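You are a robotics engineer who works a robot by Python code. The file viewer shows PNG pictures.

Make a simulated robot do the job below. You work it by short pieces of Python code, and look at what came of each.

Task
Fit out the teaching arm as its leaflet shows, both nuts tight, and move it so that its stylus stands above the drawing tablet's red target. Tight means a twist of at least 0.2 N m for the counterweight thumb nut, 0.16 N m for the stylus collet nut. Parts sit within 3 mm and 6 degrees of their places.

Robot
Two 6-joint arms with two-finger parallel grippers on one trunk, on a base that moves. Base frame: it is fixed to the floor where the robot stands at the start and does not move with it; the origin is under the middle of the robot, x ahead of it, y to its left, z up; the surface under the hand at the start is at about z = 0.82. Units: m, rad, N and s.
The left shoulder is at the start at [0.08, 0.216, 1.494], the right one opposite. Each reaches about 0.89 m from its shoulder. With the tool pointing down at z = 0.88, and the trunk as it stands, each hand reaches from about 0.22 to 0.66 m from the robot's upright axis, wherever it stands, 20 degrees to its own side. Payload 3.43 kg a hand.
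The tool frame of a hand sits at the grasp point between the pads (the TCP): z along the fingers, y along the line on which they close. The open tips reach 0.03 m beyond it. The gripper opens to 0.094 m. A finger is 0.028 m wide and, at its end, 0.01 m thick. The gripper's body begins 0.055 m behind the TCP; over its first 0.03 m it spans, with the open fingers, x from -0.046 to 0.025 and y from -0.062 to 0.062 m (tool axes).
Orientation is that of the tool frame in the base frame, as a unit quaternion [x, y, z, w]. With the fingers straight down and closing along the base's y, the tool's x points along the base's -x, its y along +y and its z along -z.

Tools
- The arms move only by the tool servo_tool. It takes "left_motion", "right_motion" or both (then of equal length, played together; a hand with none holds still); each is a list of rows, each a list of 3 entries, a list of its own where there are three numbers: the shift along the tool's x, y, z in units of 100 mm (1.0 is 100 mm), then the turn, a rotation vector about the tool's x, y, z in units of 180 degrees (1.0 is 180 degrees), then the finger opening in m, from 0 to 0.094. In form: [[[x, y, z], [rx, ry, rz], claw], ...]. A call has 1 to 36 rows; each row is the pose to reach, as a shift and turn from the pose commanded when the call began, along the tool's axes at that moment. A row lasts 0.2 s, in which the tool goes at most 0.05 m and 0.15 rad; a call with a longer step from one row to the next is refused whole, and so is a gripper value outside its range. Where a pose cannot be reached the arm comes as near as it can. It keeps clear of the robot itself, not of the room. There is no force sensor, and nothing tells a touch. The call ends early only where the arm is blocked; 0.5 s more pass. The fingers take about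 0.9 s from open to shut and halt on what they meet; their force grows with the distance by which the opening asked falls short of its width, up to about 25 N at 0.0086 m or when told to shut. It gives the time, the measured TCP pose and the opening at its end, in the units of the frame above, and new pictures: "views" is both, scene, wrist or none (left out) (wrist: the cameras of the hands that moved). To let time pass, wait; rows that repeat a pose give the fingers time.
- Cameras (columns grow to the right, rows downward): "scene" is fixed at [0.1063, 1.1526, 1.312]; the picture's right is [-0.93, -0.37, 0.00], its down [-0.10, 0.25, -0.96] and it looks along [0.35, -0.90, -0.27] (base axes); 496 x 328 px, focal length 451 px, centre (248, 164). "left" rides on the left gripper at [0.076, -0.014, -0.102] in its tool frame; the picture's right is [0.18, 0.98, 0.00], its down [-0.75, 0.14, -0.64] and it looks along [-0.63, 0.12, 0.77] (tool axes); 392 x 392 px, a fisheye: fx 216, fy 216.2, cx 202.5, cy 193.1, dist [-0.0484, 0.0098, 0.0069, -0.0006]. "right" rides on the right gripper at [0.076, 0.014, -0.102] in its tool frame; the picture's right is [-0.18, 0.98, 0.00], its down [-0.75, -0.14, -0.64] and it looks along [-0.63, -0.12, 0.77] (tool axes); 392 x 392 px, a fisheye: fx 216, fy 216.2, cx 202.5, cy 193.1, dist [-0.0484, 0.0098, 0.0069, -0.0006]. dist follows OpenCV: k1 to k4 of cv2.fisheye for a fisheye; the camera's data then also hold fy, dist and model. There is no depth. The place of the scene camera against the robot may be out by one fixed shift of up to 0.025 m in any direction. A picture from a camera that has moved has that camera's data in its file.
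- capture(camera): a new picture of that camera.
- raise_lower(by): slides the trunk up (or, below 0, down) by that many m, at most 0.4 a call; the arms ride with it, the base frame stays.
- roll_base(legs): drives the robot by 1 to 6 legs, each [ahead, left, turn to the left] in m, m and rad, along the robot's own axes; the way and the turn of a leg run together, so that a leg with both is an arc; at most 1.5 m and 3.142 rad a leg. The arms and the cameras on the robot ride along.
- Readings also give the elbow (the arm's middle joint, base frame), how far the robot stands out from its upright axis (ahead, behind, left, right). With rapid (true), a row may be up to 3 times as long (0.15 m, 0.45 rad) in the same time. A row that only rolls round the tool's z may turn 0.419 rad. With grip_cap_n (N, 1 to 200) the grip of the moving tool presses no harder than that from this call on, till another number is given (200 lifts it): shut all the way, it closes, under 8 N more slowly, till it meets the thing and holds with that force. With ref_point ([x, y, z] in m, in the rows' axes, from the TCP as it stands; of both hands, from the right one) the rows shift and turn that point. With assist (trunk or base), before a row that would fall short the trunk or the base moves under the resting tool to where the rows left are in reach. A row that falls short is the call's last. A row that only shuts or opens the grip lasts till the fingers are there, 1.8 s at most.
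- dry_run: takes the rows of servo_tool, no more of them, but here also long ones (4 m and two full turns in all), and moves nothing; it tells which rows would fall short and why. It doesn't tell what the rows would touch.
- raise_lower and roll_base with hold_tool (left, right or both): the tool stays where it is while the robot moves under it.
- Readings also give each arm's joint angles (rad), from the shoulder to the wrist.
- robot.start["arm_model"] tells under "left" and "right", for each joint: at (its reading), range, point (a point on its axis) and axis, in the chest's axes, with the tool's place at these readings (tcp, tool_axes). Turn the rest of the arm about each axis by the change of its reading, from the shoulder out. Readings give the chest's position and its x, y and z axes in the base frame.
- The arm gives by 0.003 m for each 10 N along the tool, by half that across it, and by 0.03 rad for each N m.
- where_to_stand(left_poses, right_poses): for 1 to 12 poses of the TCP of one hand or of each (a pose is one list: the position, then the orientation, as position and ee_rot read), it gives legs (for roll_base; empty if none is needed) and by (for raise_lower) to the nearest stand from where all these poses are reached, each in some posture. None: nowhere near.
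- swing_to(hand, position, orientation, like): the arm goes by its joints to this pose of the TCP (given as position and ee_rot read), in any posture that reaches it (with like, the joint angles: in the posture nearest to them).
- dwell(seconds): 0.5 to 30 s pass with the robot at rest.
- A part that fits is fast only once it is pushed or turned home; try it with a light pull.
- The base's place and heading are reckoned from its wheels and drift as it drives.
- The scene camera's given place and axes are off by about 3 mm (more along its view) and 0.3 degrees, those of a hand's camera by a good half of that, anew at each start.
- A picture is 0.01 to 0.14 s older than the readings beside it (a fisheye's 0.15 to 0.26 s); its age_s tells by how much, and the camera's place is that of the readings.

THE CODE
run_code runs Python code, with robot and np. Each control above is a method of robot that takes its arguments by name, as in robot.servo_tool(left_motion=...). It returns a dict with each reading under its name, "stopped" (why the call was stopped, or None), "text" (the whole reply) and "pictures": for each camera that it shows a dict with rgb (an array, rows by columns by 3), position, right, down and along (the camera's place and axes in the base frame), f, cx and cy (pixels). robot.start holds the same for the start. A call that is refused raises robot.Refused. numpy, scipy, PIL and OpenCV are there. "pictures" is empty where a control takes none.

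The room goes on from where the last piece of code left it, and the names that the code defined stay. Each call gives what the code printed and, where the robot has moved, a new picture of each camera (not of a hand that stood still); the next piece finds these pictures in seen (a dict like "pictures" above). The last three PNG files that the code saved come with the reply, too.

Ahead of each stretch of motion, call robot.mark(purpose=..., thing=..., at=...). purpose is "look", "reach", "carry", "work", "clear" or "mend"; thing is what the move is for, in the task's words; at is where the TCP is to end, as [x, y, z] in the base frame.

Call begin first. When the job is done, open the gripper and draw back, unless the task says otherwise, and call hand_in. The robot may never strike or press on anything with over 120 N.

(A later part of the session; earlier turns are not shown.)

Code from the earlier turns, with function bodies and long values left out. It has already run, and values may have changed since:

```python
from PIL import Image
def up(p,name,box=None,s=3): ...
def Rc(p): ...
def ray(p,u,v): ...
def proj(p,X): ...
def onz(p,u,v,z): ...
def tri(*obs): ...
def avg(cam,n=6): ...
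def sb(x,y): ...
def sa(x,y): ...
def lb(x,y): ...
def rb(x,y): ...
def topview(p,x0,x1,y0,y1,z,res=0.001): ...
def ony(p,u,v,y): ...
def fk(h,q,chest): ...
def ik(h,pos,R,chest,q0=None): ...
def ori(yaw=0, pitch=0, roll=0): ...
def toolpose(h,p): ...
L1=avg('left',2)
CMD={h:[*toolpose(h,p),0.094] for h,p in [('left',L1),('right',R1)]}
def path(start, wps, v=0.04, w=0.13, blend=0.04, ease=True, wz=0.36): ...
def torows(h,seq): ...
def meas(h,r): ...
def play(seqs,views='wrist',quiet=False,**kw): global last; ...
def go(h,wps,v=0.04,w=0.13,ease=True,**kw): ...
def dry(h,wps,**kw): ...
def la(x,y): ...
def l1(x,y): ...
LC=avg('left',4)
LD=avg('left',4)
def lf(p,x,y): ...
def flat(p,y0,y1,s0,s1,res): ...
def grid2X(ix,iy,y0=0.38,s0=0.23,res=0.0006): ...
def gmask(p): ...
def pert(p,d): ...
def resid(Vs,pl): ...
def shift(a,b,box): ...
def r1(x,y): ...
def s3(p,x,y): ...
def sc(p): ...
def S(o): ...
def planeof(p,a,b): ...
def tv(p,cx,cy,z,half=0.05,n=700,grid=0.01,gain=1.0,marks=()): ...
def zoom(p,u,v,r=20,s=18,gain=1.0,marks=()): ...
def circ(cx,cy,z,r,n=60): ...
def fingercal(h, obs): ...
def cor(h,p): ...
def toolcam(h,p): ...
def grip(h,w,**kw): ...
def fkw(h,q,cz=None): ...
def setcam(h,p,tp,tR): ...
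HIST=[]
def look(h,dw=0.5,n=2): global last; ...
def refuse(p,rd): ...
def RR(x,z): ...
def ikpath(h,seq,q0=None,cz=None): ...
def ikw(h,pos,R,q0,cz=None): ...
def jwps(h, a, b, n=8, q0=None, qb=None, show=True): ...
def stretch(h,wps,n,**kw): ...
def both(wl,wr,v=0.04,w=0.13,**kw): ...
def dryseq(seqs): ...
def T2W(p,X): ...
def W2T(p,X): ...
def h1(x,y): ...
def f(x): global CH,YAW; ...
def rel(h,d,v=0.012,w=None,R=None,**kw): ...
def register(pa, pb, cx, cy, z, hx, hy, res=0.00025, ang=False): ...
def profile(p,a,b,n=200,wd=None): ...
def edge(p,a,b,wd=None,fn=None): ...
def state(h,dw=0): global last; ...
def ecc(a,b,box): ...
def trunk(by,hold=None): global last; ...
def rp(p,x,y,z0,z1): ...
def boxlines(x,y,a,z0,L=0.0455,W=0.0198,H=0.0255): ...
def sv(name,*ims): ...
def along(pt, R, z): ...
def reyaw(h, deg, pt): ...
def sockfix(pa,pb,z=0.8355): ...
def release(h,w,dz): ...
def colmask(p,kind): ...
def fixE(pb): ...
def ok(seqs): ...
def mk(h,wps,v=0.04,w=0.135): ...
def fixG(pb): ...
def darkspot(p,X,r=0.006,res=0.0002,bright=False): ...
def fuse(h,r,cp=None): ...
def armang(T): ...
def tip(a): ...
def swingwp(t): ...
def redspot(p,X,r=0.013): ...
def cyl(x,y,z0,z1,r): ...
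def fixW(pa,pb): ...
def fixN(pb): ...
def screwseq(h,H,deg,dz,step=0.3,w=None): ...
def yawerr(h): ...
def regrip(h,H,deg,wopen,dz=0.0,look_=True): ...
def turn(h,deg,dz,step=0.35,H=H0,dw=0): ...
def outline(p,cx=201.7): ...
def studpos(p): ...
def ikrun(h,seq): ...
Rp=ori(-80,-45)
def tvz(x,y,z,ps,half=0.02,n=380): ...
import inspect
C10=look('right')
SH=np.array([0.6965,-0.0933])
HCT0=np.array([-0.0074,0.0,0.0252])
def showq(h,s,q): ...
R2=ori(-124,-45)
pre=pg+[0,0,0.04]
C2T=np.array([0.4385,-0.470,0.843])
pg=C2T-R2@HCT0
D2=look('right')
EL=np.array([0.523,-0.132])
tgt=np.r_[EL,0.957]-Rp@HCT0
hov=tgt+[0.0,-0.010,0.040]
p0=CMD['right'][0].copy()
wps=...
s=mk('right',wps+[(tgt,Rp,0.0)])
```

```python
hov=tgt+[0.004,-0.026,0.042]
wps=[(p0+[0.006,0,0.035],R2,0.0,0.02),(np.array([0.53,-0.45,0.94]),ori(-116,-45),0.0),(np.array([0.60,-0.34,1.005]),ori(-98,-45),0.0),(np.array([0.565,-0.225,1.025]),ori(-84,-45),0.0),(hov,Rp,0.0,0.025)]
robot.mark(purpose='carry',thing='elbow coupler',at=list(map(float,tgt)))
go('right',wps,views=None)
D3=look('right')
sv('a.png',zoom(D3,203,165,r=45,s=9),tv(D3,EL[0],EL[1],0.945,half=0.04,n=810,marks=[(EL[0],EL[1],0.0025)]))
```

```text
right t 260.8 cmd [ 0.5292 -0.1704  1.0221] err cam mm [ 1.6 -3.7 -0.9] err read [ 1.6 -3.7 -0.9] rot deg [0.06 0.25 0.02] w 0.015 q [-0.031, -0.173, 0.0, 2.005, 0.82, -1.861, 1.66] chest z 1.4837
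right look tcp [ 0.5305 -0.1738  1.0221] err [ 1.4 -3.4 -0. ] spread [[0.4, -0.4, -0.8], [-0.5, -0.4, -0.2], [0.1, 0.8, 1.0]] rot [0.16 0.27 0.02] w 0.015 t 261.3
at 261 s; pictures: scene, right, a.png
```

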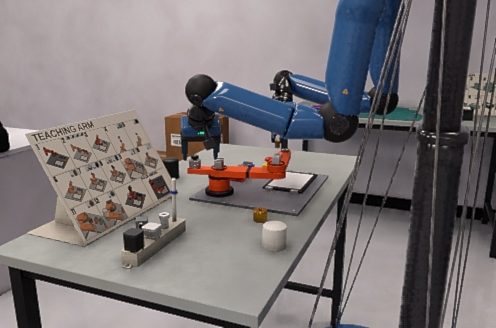

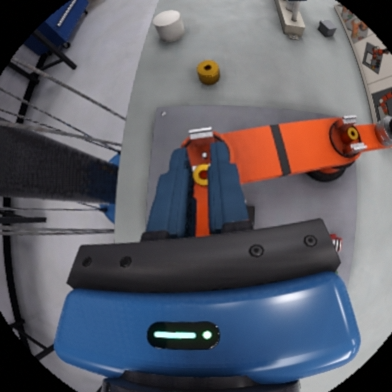

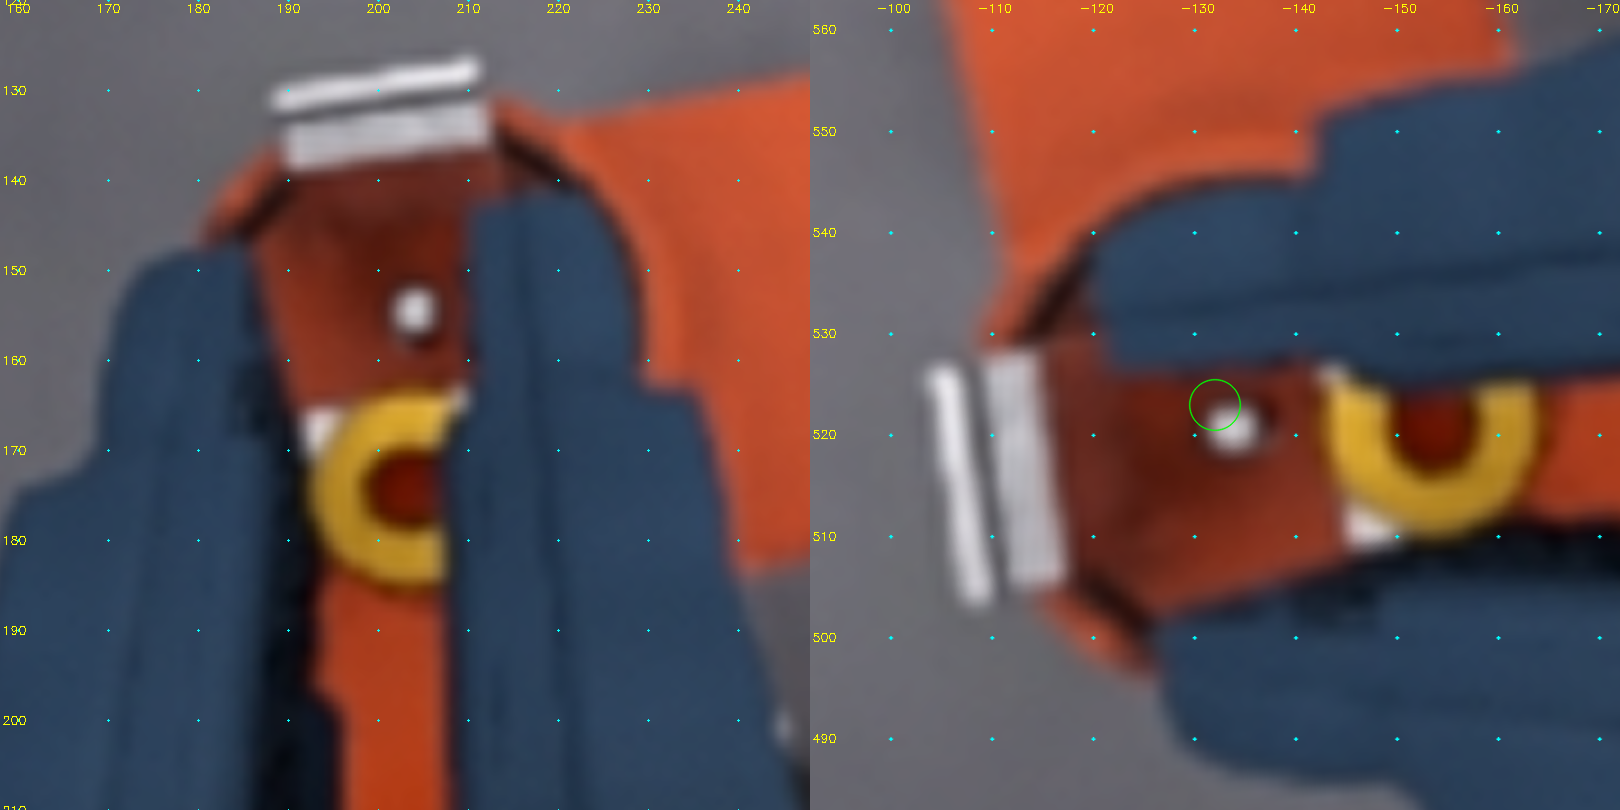

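```python
u1,v1=proj(C10,np.array([0.5375,-0.1322,0.96]))
print(tri((D3,204.1,154.6),(C10,u1,v1)))
for z in (0.943,0.945,0.947): print(z,onz(D3,204.1,154.6,z))
zt=T2W(D3,W2T(D2,C2T))[2]
Xc=onz(D3,203.5,174.3,zt); HCT2=W2T(D3,Xc); print(Xc,HCT2)
# bracket corners (ledge inner, far bracket)
for px in [(190.3,139.0),(212.5,136.0)]:
    print([np.round(onz(D3,*px,z),4) for z in (0.958,0.960,0.962)])
sv('a.png',zoom(D3,203,174,r=20,s=20,marks=[circ(Xc[0],Xc[1],Xc[2],0.008),circ(Xc[0],Xc[1],Xc[2],0.0035)]),tv(D3,0.521,-0.1336,0.96,half=0.03,n=800,grid=0.005,marks=[(0.521,-0.1336,0.013)]))
```

```text
(array([ 0.5202, -0.1327,  0.9412]), [0.0002, 0.0002])
0.943 [ 0.52048853 -0.13336613  0.943     ]
0.945 [ 0.52076867 -0.13389085  0.945     ]
0.947 [ 0.52104882 -0.13441557  0.947     ]
[ 0.52855239 -0.16260993  0.99932168] [-8.10143721e-03  9.19941954e-05  2.40981946e-02]
[array([ 0.5088, -0.1219,  0.958 ]), array([ 0.5092, -0.1226,  0.96  ]), array([ 0.5096, -0.1233,  0.962 ])]
[array([ 0.5298, -0.119 ,  0.958 ]), array([ 0.53  , -0.1197,  0.96  ]), array([ 0.5302, -0.1204,  0.962 ])]
at 261 s; pictures: a.png
```

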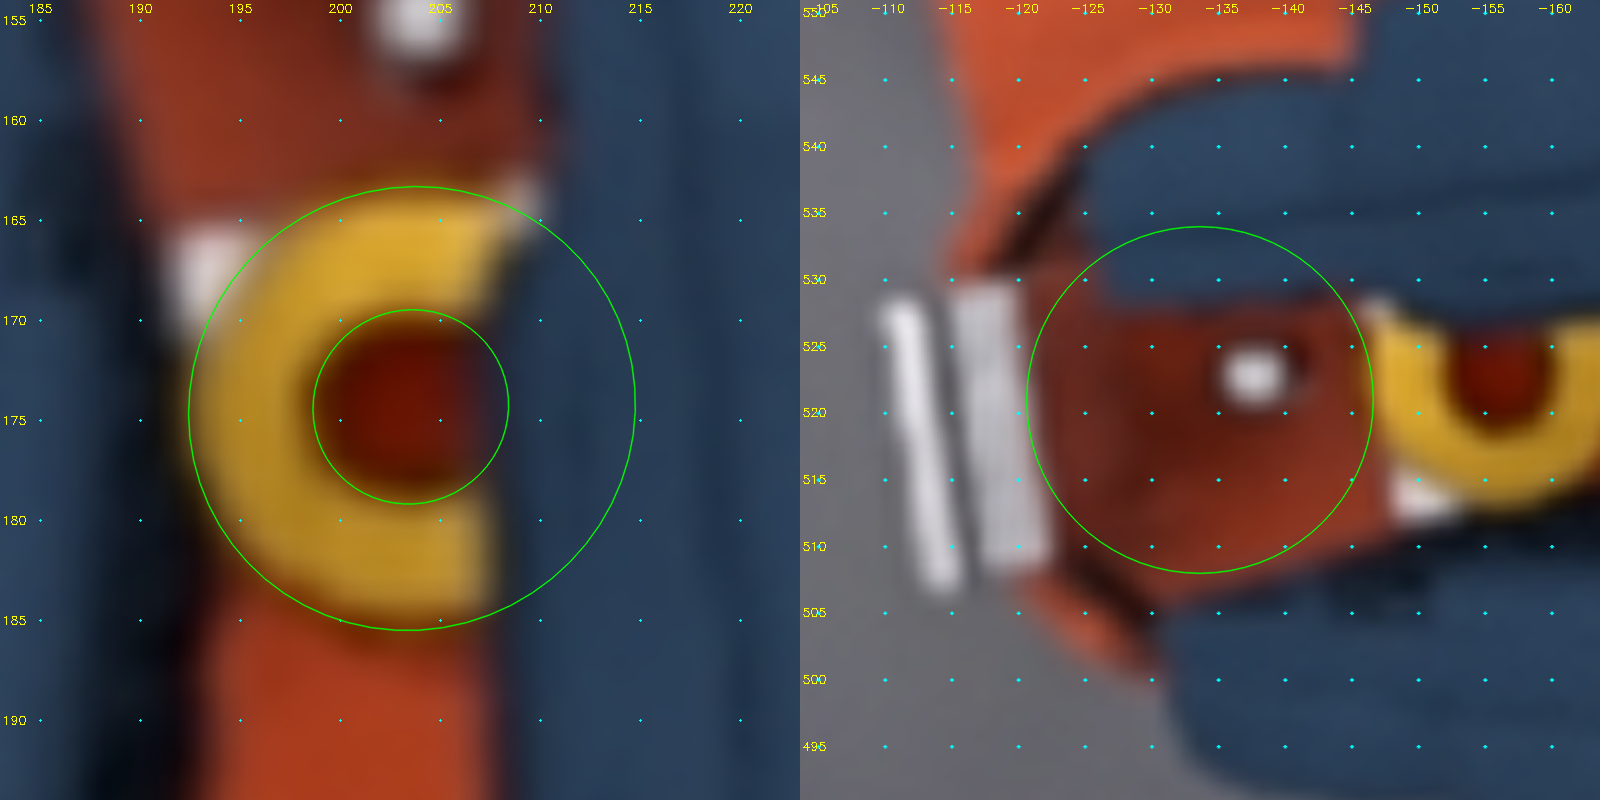

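```python
EL=np.array([0.5207,-0.1334])
d=np.r_[EL-Xc[:2],0]
p0=CMD['right'][0].copy()
p1=p0+d+[0,-0.001,-0.006]; p2=p0+d+[0,-0.001,-0.030]
go('right',[(p1,Rp,0.0,0.014),(p2,Rp,0.0,0.008)],views=None)
D4=look('right')
def chk(p,H,C,zl):
    Xc=T2W(p,H); print('held',np.round(Xc,4),'d mm',np.round((C-Xc[:2])*1000,1))
    return [tv(p,C[0],C[1],zl,half=0.03,n=800,grid=0.005,marks=[(C[0],C[1],0.0025),(C[0],C[1],0.013)]),tv(p,C[0],C[1],Xc[2],half=0.03,n=800,grid=0.005,marks=[(C[0],C[1],0.0035),(C[0],C[1],0.008)])]
sv('a.png',*chk(D4,HCT2,EL,0.958))
```

```text
right t 262.9 cmd [ 0.5213 -0.1422  0.9921] err cam mm [ 0.9 -2.2 -2. ] err read [ 0.9 -2.2 -2. ] rot deg [0.24 0.23 0.1 ] w 0.015 q [-0.133, -0.199, 0.0, 1.932, 0.798, -1.719, 1.656] chest z 1.4837
right look tcp [ 0.5219 -0.1447  0.9912] err [ 0.6 -2.5 -0.8] spread [[0.3, 0.2, -0.9], [-0.2, -0.5, 0.2], [-0.1, 0.4, 0.7]] rot [0.18 0.21 0.02] w 0.015 t 263.4
held [ 0.5199 -0.1334  0.9685] d mm [0.8 0. ]
at 263 s; pictures: scene, right, a.png
```

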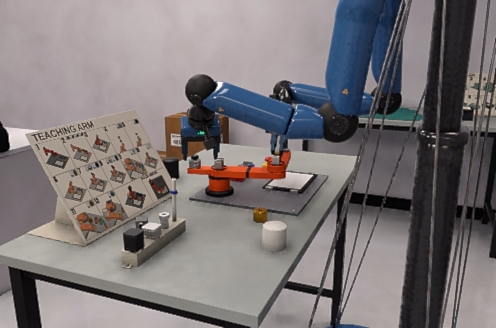

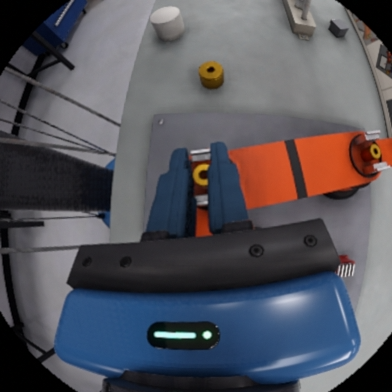

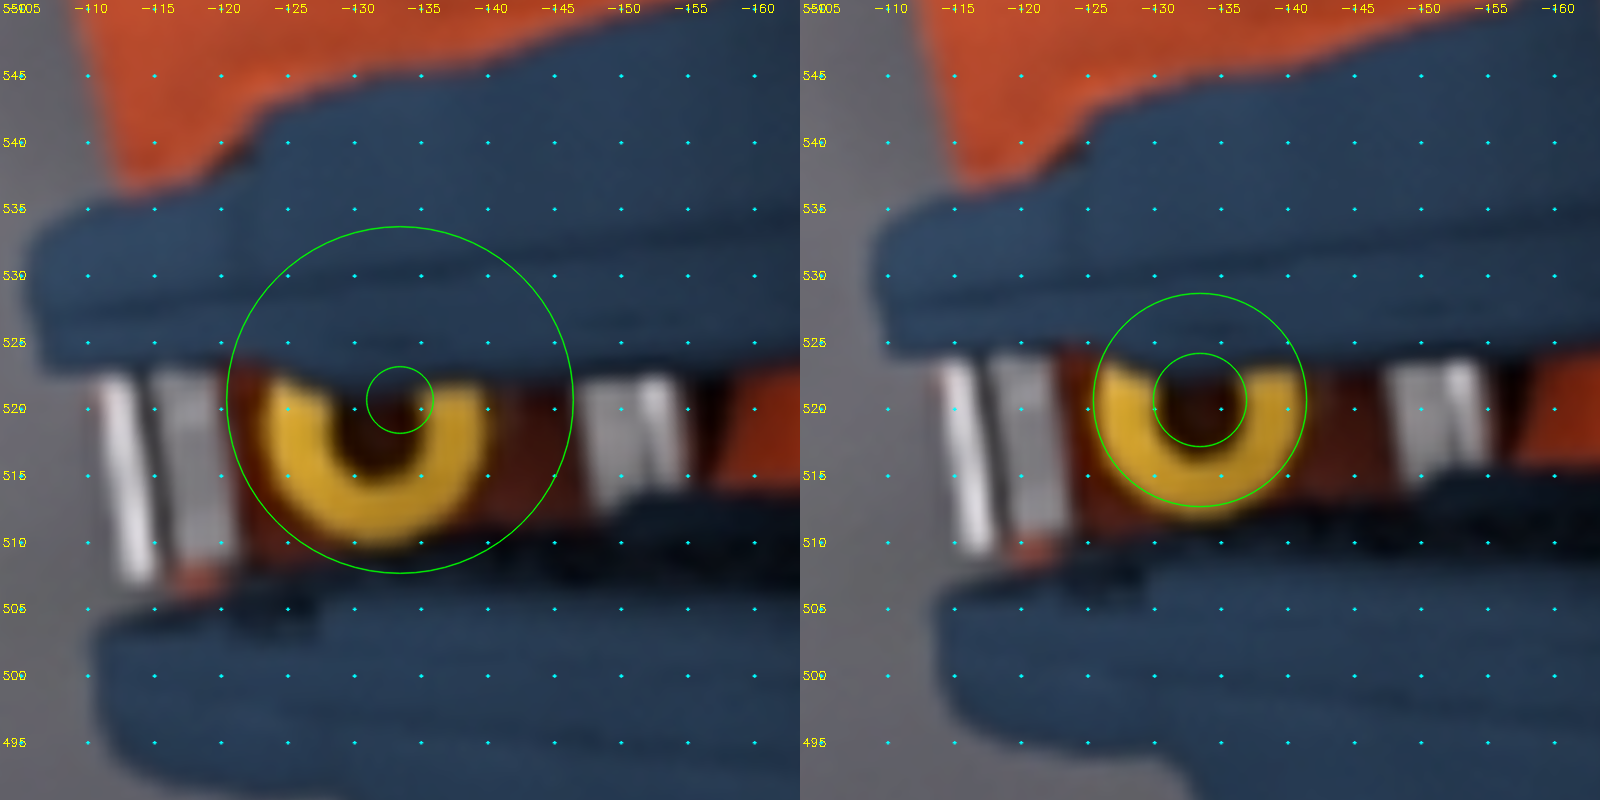

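```python
robot.mark(purpose='work',thing='elbow coupler',at=list(map(float,CMD['right'][0]+[0,0,-0.012])))
rel('right',[0.0004,0,-0.009],v=0.003)
D5=look('right')
sv('a.png',*chk(D5,HCT2,EL,0.958))
```

```text
right look tcp [ 0.5231 -0.144   0.9844] err [ 1.3 -1.8  1.4] spread [[0.5, 0.8, -0.6], [0.4, -0.9, -0.1], [-1.0, 0.1, 0.7]] rot [0.17 0.2  0.  ] w 0.015 t 265.3
held [ 0.5211 -0.1328  0.9617] d mm [-0.4 -0.6]
at 265 s; pictures: scene, right, a.png
```

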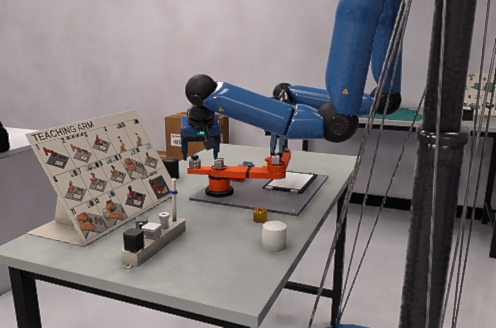

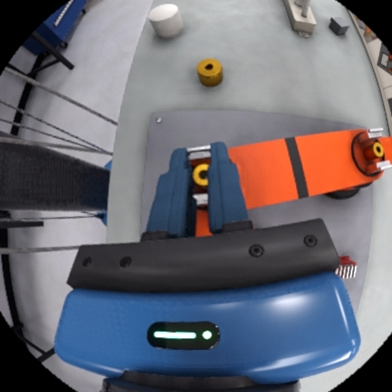

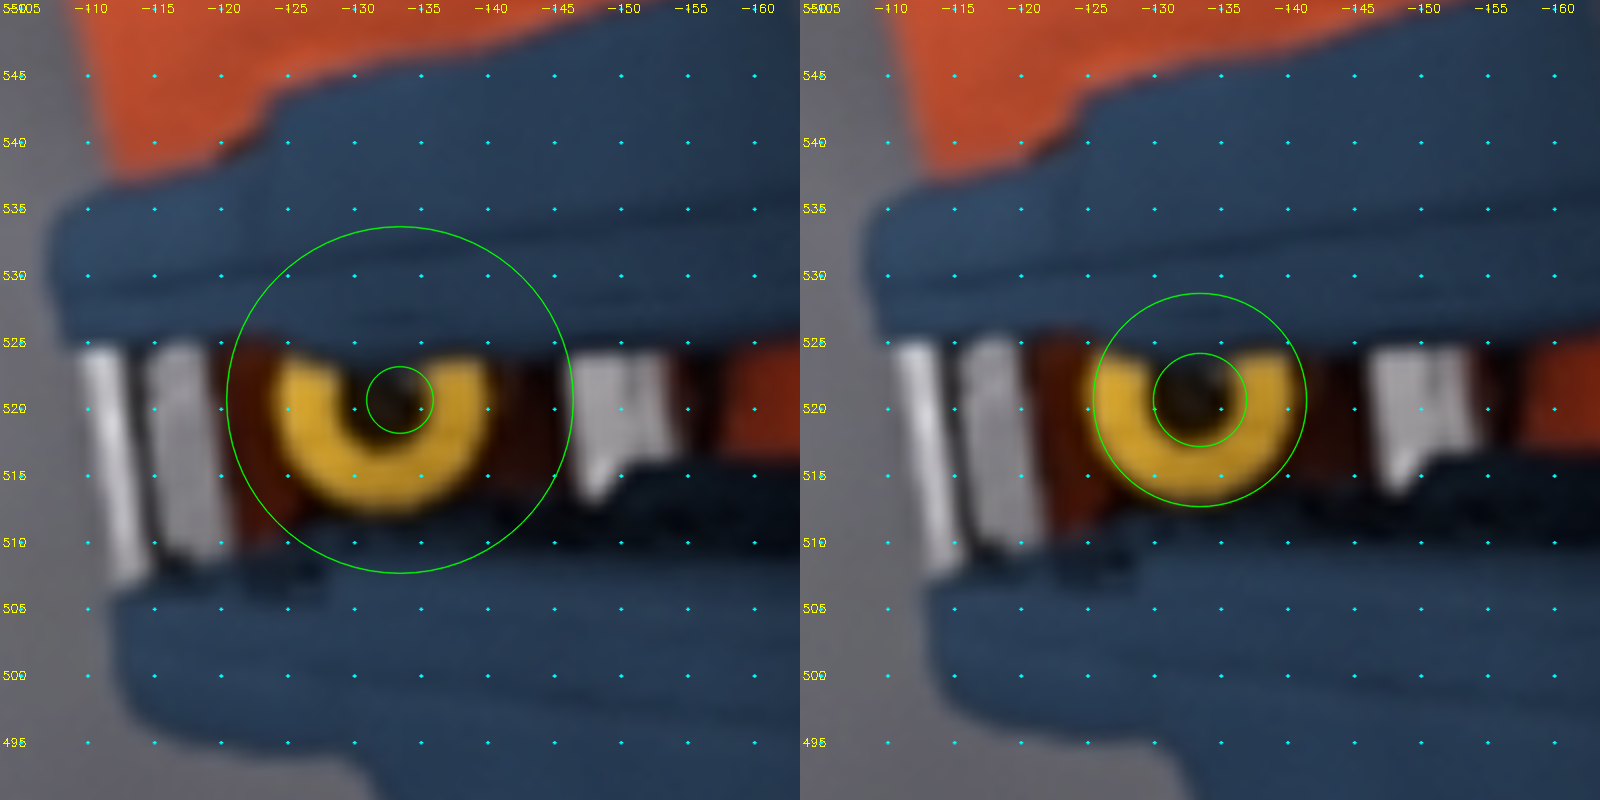

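```python
rel('right',[0.0,0,-0.009],v=0.003)
D6=look('right')
sv('a.png',*chk(D6,HCT2,EL,0.958))
```

```text
right look tcp [ 0.5228 -0.1443  0.9795] err [ 1.1 -2.1  5.4] spread [[1.0, -0.1, 0.3], [0.1, -0.6, -0.4], [-1.1, 0.8, 0.1]] rot [ 0.45 -0.17  0.02] w 0.015 t 266.9
held [ 0.521  -0.1329  0.9568] d mm [-0.3 -0.5]
at 267 s; pictures: scene, right, a.png
```

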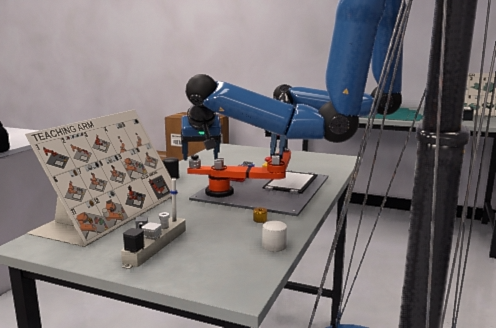

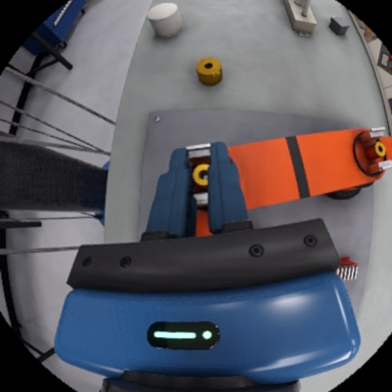

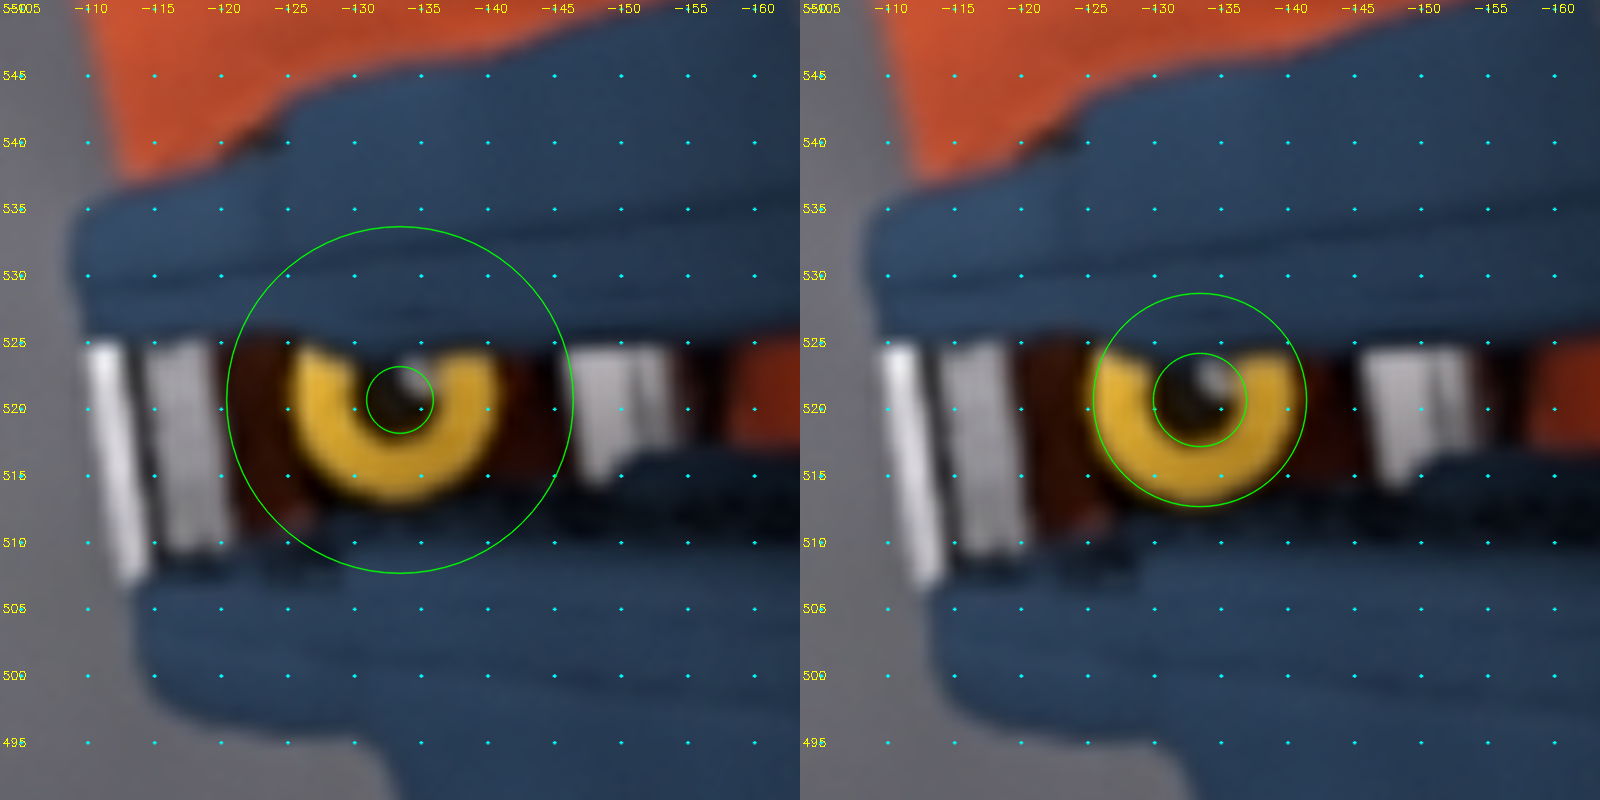

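```python
rel('right',[0.0,0,-0.0015],v=0.003); state('right')
p0=CMD['right'][0].copy(); pa=p0+[0,0,0.007]
robot.mark(purpose='clear',thing='elbow coupler',at=[0.66,-0.30,1.0])
go('right',[(pa,Rp,0.0,0.007)],views=None)
grip('right',0.034)
def campose(h,pos,R):
    s=1 if h=='right' else -1
    p=dict(D6); 
    return pos+R@np.array([0.076,0.014*s,-0.102])
def vproj(h,pos,R,X,ref):
    Xt=R.T@(np.array(X)-pos); return proj(ref,T2W(ref,Xt))
for pos,yaw,pit in [((0.66,-0.30,1.0),-90,-65),((0.68,-0.28,0.99),-85,-65),((0.68,-0.28,0.99),-85,-75),((0.70,-0.30,1.0),-70,-65),((0.70,-0.27,0.98),-80,-70)]:
    R=ori(yaw,pit); pos=np.array(pos)
    r=ikw('right',pos,R,np.array([-0.133,-0.199,0,1.932,0.798,-1.719,1.656]))
    print(pos,yaw,pit,np.round(r[0],2),round(r[1],3),np.round(r[2],2),np.round(vproj('right',pos,R,[*SH,0.95],D6)),np.round(vproj('right',pos,R,[*EL,0.97],D6)),np.round(campose('right',pos,R),3))
```

```text
right cmd [ 0.5217 -0.1422  0.9726] at [ 0.524  -0.1438  0.9779] err [ 2.2 -1.6  5.4] rot [ 0.46 -0.13 -0.05] w 0.0151 t 267.7
right t 268.7 cmd [ 0.5217 -0.1422  0.9796] err cam mm [ 1.1 -2.1 -1.7] err read [ 1.1 -2.1 -1.7] rot deg [-0.2  -0.07  0.08] w 0.0147 q [-0.138, -0.199, 0.0, 1.895, 0.789, -1.686, 1.63] chest z 1.4847
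right width 0.0337 t 269.4
[ 0.66 -0.3   1.  ] -90 -65 [ 0.39  0.2   0.    1.33  1.09 -1.9   1.36] 0.0 [ 0.18 -0.26 -0.35] [222.  67.] [ 95. 103.] [ 0.674 -0.36   1.112]
[ 0.68 -0.28  0.99] -85 -65 [ 0.31  0.29  0.    1.17  1.07 -1.88  1.29] 0.0 [ 0.21 -0.26 -0.34] [221.  69.] [ 86. 103.] [ 0.699 -0.339  1.102]
[ 0.68 -0.28  0.99] -85 -75 [ 0.34  0.34  0.    0.99  1.19 -1.9   1.21] 0.0 [ 0.23 -0.27 -0.33] [225.  91.] [ 95. 119.] [ 0.701 -0.357  1.09 ]
[ 0.7 -0.3  1. ] -70 -65 [ 0.29  0.54  0.    0.8   0.94 -2.01  1.04] 0.005 [ 0.29 -0.28 -0.29] [246.  68.] [119.  76.] [ 0.734 -0.352  1.112]
[ 0.7  -0.27  0.98] -80 -70 [ 0.28  0.45  0.    0.84  1.09 -1.88  1.13] 0.0 [ 0.26 -0.27 -0.31] [219.  78.] [ 85. 105.] [ 0.726 -0.336  1.086]
at 269 s; pictures: scene, right
```

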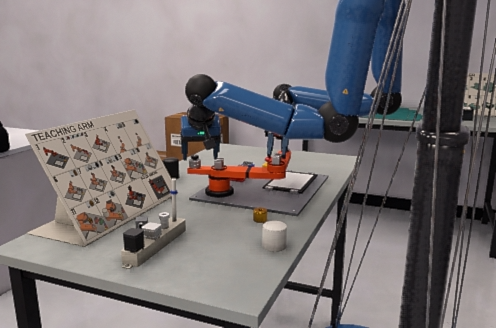

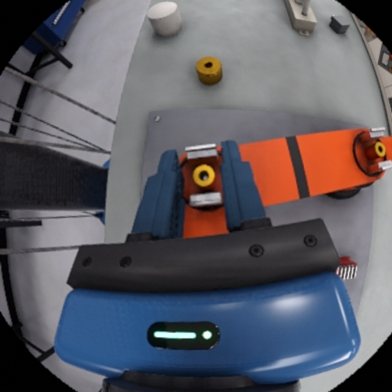

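```python
D7=look('right',dw=0)
c=[]
for i,p in enumerate(HIST):
    u,v=proj(p,np.array([0.683,0.33,0.89]))
    d=np.linalg.norm(p['position']-[0.683,0.33,0.89])
    Xc_=np.array([0.683,0.33,0.89])-p['position']
    if 20<u<372 and 20<v<250 and Xc_@p['along']>0: c.append((round(d,2),i,p['h'],round(float(u)),round(float(v))))
print(sorted(c)[:12])
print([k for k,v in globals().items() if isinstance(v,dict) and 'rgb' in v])
```

```text
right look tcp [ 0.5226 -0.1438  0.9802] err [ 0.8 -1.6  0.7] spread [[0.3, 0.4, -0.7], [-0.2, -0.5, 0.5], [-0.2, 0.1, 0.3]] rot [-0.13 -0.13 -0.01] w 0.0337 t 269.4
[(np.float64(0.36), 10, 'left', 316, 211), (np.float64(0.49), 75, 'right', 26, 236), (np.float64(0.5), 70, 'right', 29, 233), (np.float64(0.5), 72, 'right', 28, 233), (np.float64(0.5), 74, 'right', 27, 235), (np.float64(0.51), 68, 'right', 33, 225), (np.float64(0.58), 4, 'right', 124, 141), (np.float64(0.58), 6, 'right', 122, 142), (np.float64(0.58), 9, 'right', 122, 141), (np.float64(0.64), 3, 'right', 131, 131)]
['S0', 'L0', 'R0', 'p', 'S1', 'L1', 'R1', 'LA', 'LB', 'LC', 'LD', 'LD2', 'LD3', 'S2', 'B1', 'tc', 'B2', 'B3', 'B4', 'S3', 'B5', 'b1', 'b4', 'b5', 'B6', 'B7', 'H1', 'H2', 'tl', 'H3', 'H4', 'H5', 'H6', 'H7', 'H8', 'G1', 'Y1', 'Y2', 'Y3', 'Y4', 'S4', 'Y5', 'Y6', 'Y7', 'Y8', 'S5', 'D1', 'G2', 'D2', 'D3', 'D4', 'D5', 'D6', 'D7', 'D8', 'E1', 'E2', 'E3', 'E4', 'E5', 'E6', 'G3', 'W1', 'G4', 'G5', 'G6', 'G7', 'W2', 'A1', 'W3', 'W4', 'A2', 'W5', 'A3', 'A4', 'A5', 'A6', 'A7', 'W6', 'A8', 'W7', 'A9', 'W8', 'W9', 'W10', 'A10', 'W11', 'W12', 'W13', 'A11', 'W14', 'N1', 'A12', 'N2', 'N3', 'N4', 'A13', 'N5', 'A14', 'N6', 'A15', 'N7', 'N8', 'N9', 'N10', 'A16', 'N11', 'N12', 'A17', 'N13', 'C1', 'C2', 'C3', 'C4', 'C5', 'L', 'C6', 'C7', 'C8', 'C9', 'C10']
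at 269 s; pictures: none, as the robot has not moved
```

```python
def big(p,n=950): return np.array(Image.fromarray(p['rgb']).resize((n,n),Image.LANCZOS))
sv('a.png',big(LC),big(LD))
sv('b.png',big(HIST[10]),big(L1))
s=avg('scene',6)
im=s['rgb'] if isinstance(s,dict) else s
sv('c.png',np.array(Image.fromarray(np.clip(im[175:275,110:200],0,255).astype(np.uint8)).resize((1080,1200),Image.LANCZOS)))
```

```text
at 269 s; pictures: a.png, b.png, c.png
```

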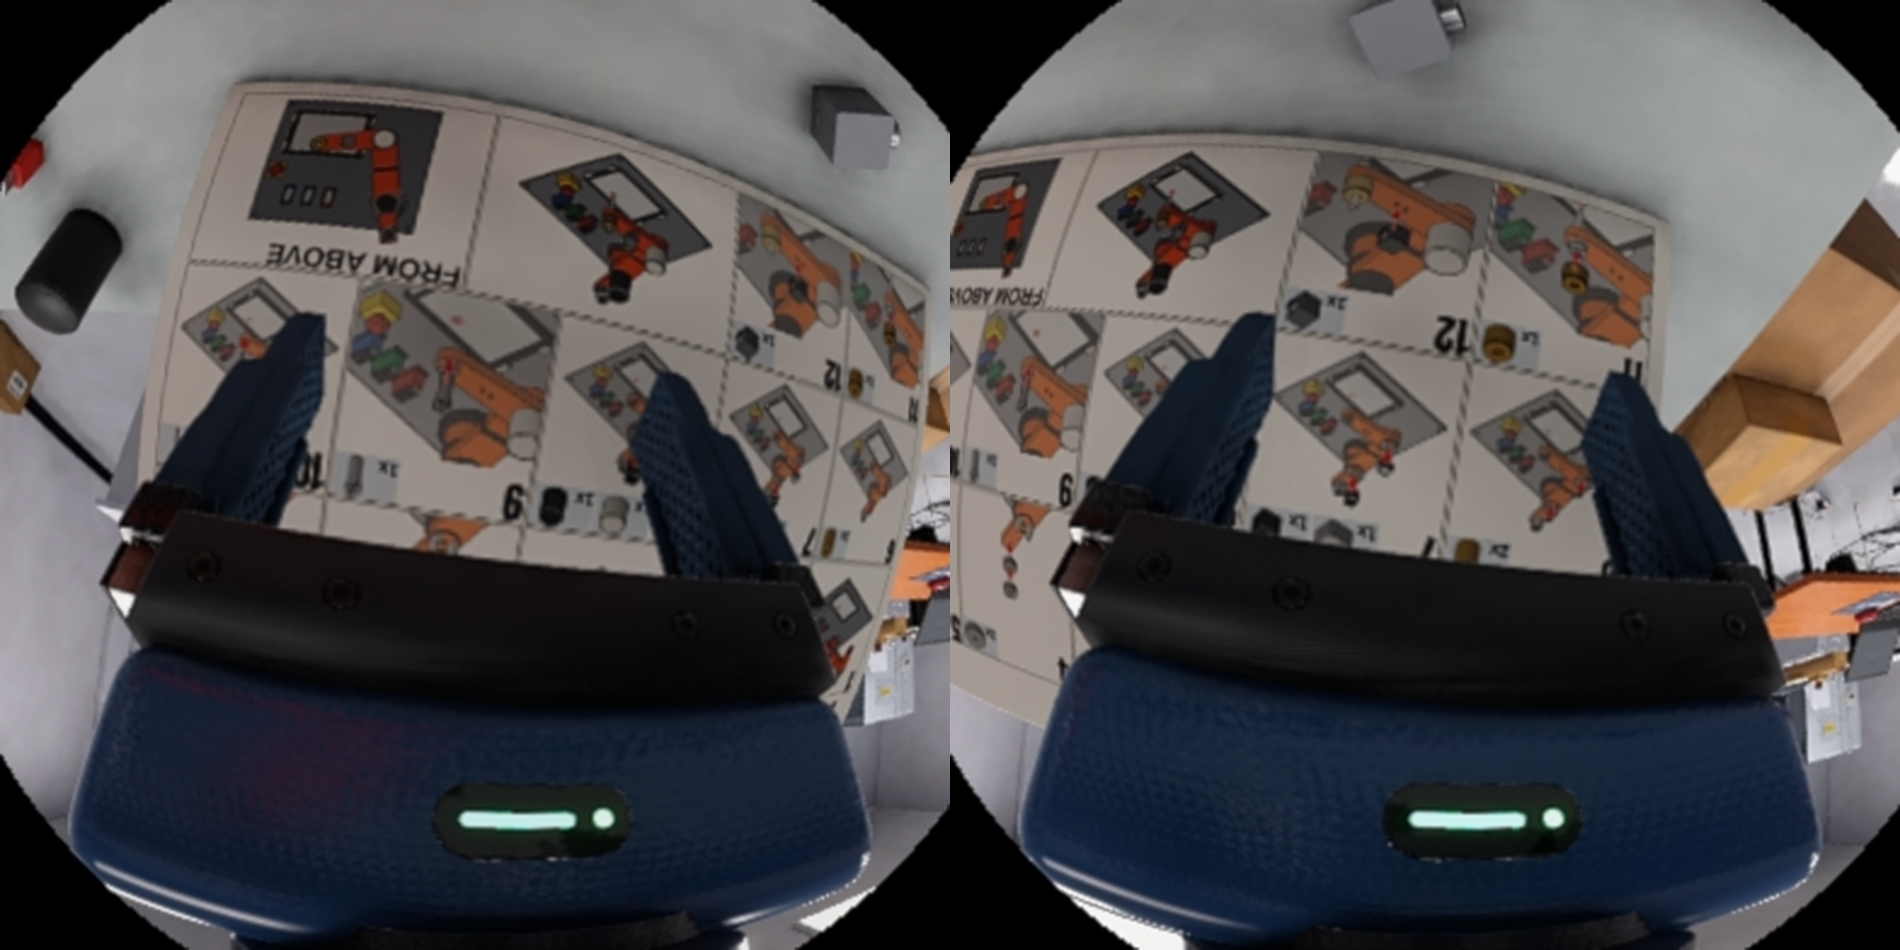

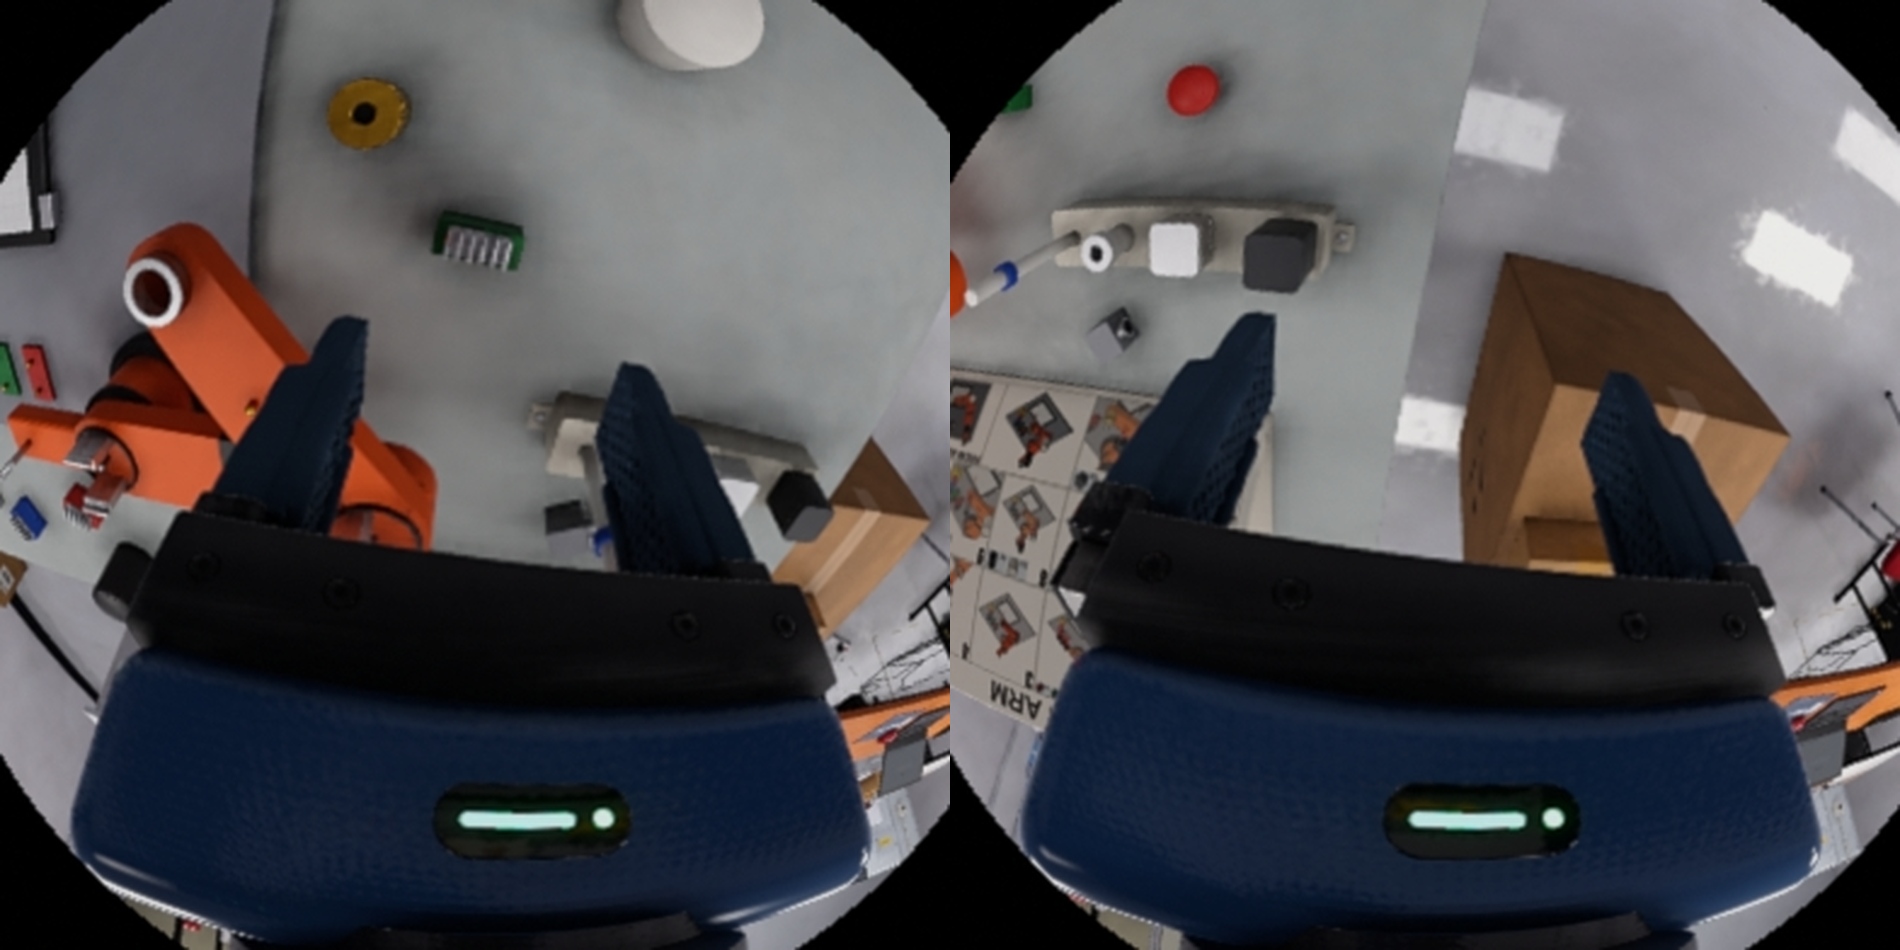

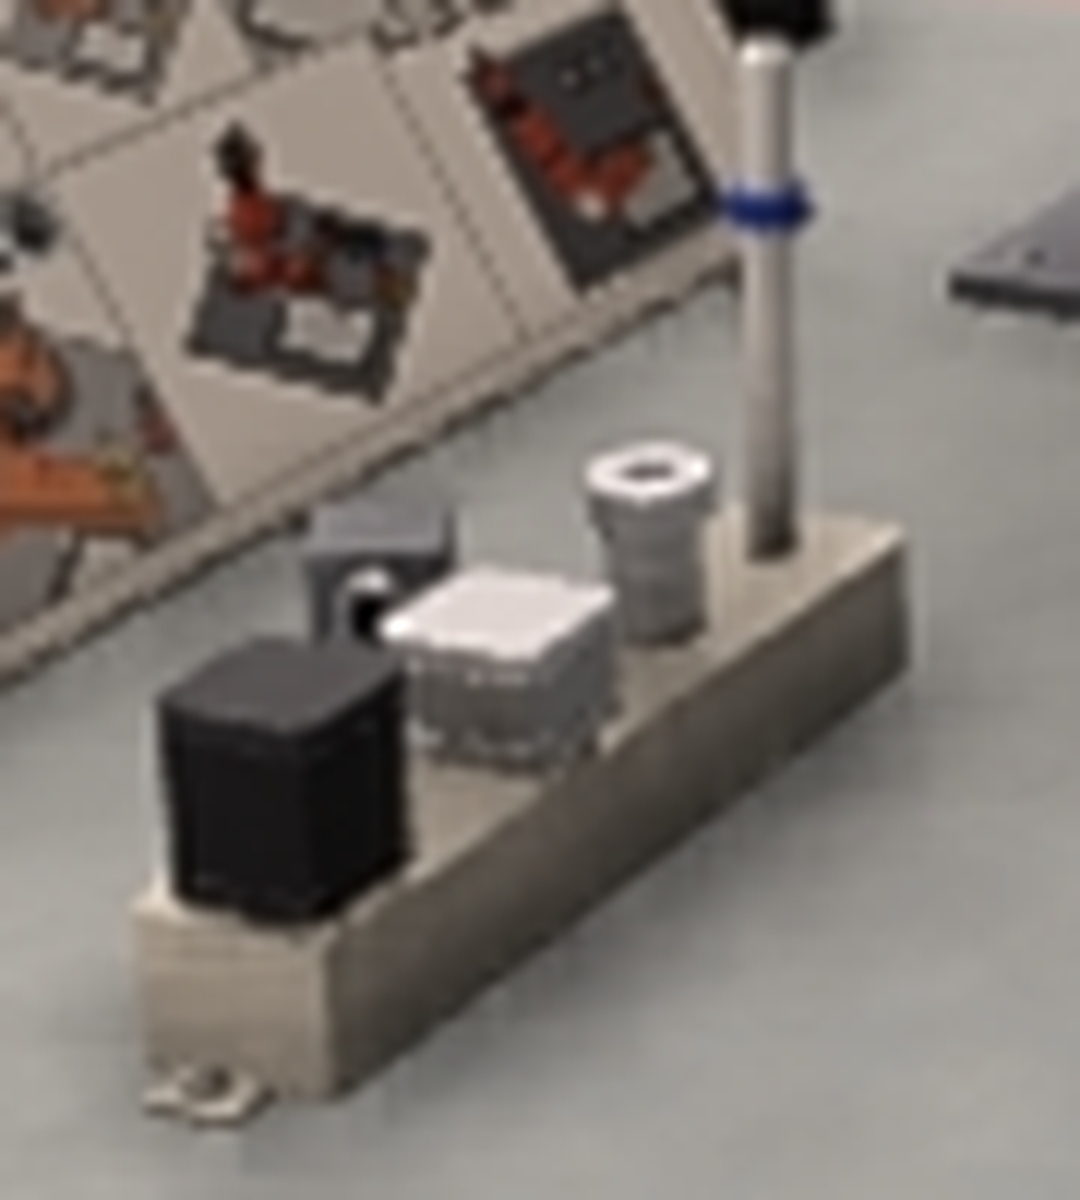

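```python
RO=ori(-85,-65); PO=np.array([0.66,-0.275,0.995])
pr=CMD['right'][0].copy()
wr=[(pr+[0,0,0.028],Rp,0.034,0.016),(np.array([0.57,-0.20,1.02]),ori(-82,-52),0.05),(PO,RO,0.06)]
RM=ori(-90,18)
wl=[(np.array([0.635,0.22,1.02]),ori(-75,27),0.07),(np.array([0.683,0.362,0.965]),RM,0.065,0.03)]
sr=mk('right',wr); sl=mk('left',wl); n=max(len(sr),len(sl)); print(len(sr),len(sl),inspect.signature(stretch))
sr=stretch(sr,n); sl=stretch(sl,n)
print(ok({'right':sr,'left':sl}))
showq('left',sl,np.array([0,0,0,1.5,0,-1.5,-1.0]))
```

```text
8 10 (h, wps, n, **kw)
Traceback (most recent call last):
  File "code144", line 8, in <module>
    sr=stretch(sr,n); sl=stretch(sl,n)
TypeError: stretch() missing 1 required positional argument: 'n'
at 269 s; pictures: none, as the robot has not moved
```

```python
def both(wr,wl):
    n=max(len(mk('right',wr)),len(mk('left',wl)))
    return {'right':stretch('right',wr,n),'left':stretch('left',wl,n)}
sq=both(wr,wl); print([len(v) for v in sq.values()])
print(ok(sq))
showq('left',sq['left'],np.array([0,0,0,1.5,0,-1.5,-1.0]))
for a in sq['right']: print(np.round(a[0],3),a[2])
```

```text
[10, 10]
True
1 [0.657 0.114 1.02 ] [ 0.32  0.    0.    1.9   0.59 -1.74 -1.24] 0.0 [ 0.116  0.227 -0.362]
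2 [0.65  0.148 1.02 ] [ 0.4   0.04  0.    1.87  0.58 -1.84 -1.37] 0.0 [ 0.128  0.236 -0.36 ]
3 [0.642 0.187 1.02 ] [ 0.48  0.09  0.    1.82  0.54 -1.94 -1.52] 0.0 [ 0.142  0.248 -0.357]
4 [0.639 0.222 1.017] [ 0.54  0.15  0.    1.76  0.5  -1.99 -1.66] 0.0 [ 0.156  0.261 -0.353]
5 [0.645 0.25  1.008] [ 0.57  0.2   0.    1.66  0.45 -1.99 -1.77] 0.0 [ 0.172  0.275 -0.347]
6 [0.654 0.276 0.998] [ 0.6   0.26  0.    1.56  0.4  -1.97 -1.88] 0.0 [ 0.188  0.289 -0.34 ]
7 [0.663 0.303 0.988] [ 0.62  0.33  0.    1.44  0.36 -1.93 -1.98] 0.0 [ 0.203  0.304 -0.331]
8 [0.672 0.329 0.978] [ 0.64  0.4   0.    1.31  0.31 -1.88 -2.08] 0.0 [ 0.219  0.319 -0.32 ]
9 [0.68  0.353 0.969] [ 0.66  0.46  0.    1.18  0.27 -1.83 -2.16] 0.0 [ 0.234  0.334 -0.308]
10 [0.683 0.362 0.965] [ 0.66  0.49  0.    1.13  0.26 -1.81 -2.19] 0.0 [ 0.24   0.34  -0.302]
[ 0.522 -0.142  0.984] 0.034
[ 0.522 -0.142  0.997] 0.03408350187048645
[ 0.53  -0.152  1.008] 0.036590755510868246
[ 0.547 -0.172  1.014] 0.0422940687819507
[ 0.566 -0.194  1.017] 0.04812419655049706
[ 0.588 -0.215  1.015] 0.05195253165719335
[ 0.61  -0.234  1.009] 0.05447972239343363
[ 0.633 -0.252  1.003] 0.05699598986457079
[ 0.652 -0.269  0.997] 0.059165552740158556
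[ 0.66  -0.275  0.995] 0.06
at 269 s; pictures: scene
```

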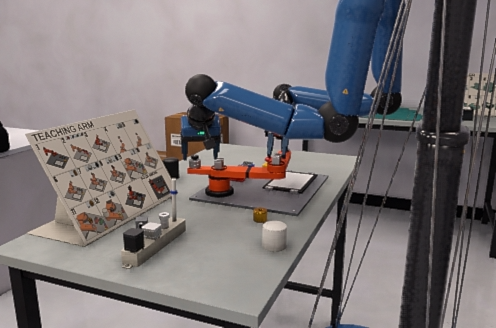

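```python
robot.mark(purpose='reach',thing='black motor',at=[0.683,0.355,0.895])
play(sq,views=None)
M1=look('left'); O1=look('right',dw=0)
sv('a.png',tv(M1,0.683,0.32,0.89,half=0.07,n=900),big(O1,900))
```

```text
right t 272.3 cmd [ 0.66  -0.275  0.995] err cam mm [ 0.6  1.  -1.5] err read [ 0.6  1.  -1.5] rot deg [ 0.09 -0.2   0.15] w 0.06 q [0.316, 0.232, 0.0, 1.267, 1.079, -1.908, 1.319] chest z 1.4839
left t 272.3 cmd [0.683 0.362 0.965] err cam mm [ 0.8 -0.1  0.1] err read [ 0.8 -0.1  0.1] rot deg [ 0.01 -0.27 -0.12] w 0.0649 q [0.658, 0.487, 0.0, 1.138, 0.257, -1.808, -2.19] chest z 1.4839
left look tcp [0.6831 0.3616 0.9657] err [ 0.1 -0.4  0.7] spread [[0.4, 0.1, -0.3], [-0.2, -0.9, -0.2], [-0.2, 0.8, 0.5]] rot [ 0.09 -0.31 -0.13] w 0.0649 t 272.8
right look tcp [ 0.6605 -0.2749  0.9939] err [ 0.5  0.1 -1.1] spread [[-0.3, 0.9, -0.2], [-0.2, -1.1, 0.1], [0.4, 0.2, 0.1]] rot [ 0.09 -0.2   0.25] w 0.06 t 272.8
at 273 s; pictures: scene, right, left, a.png
```

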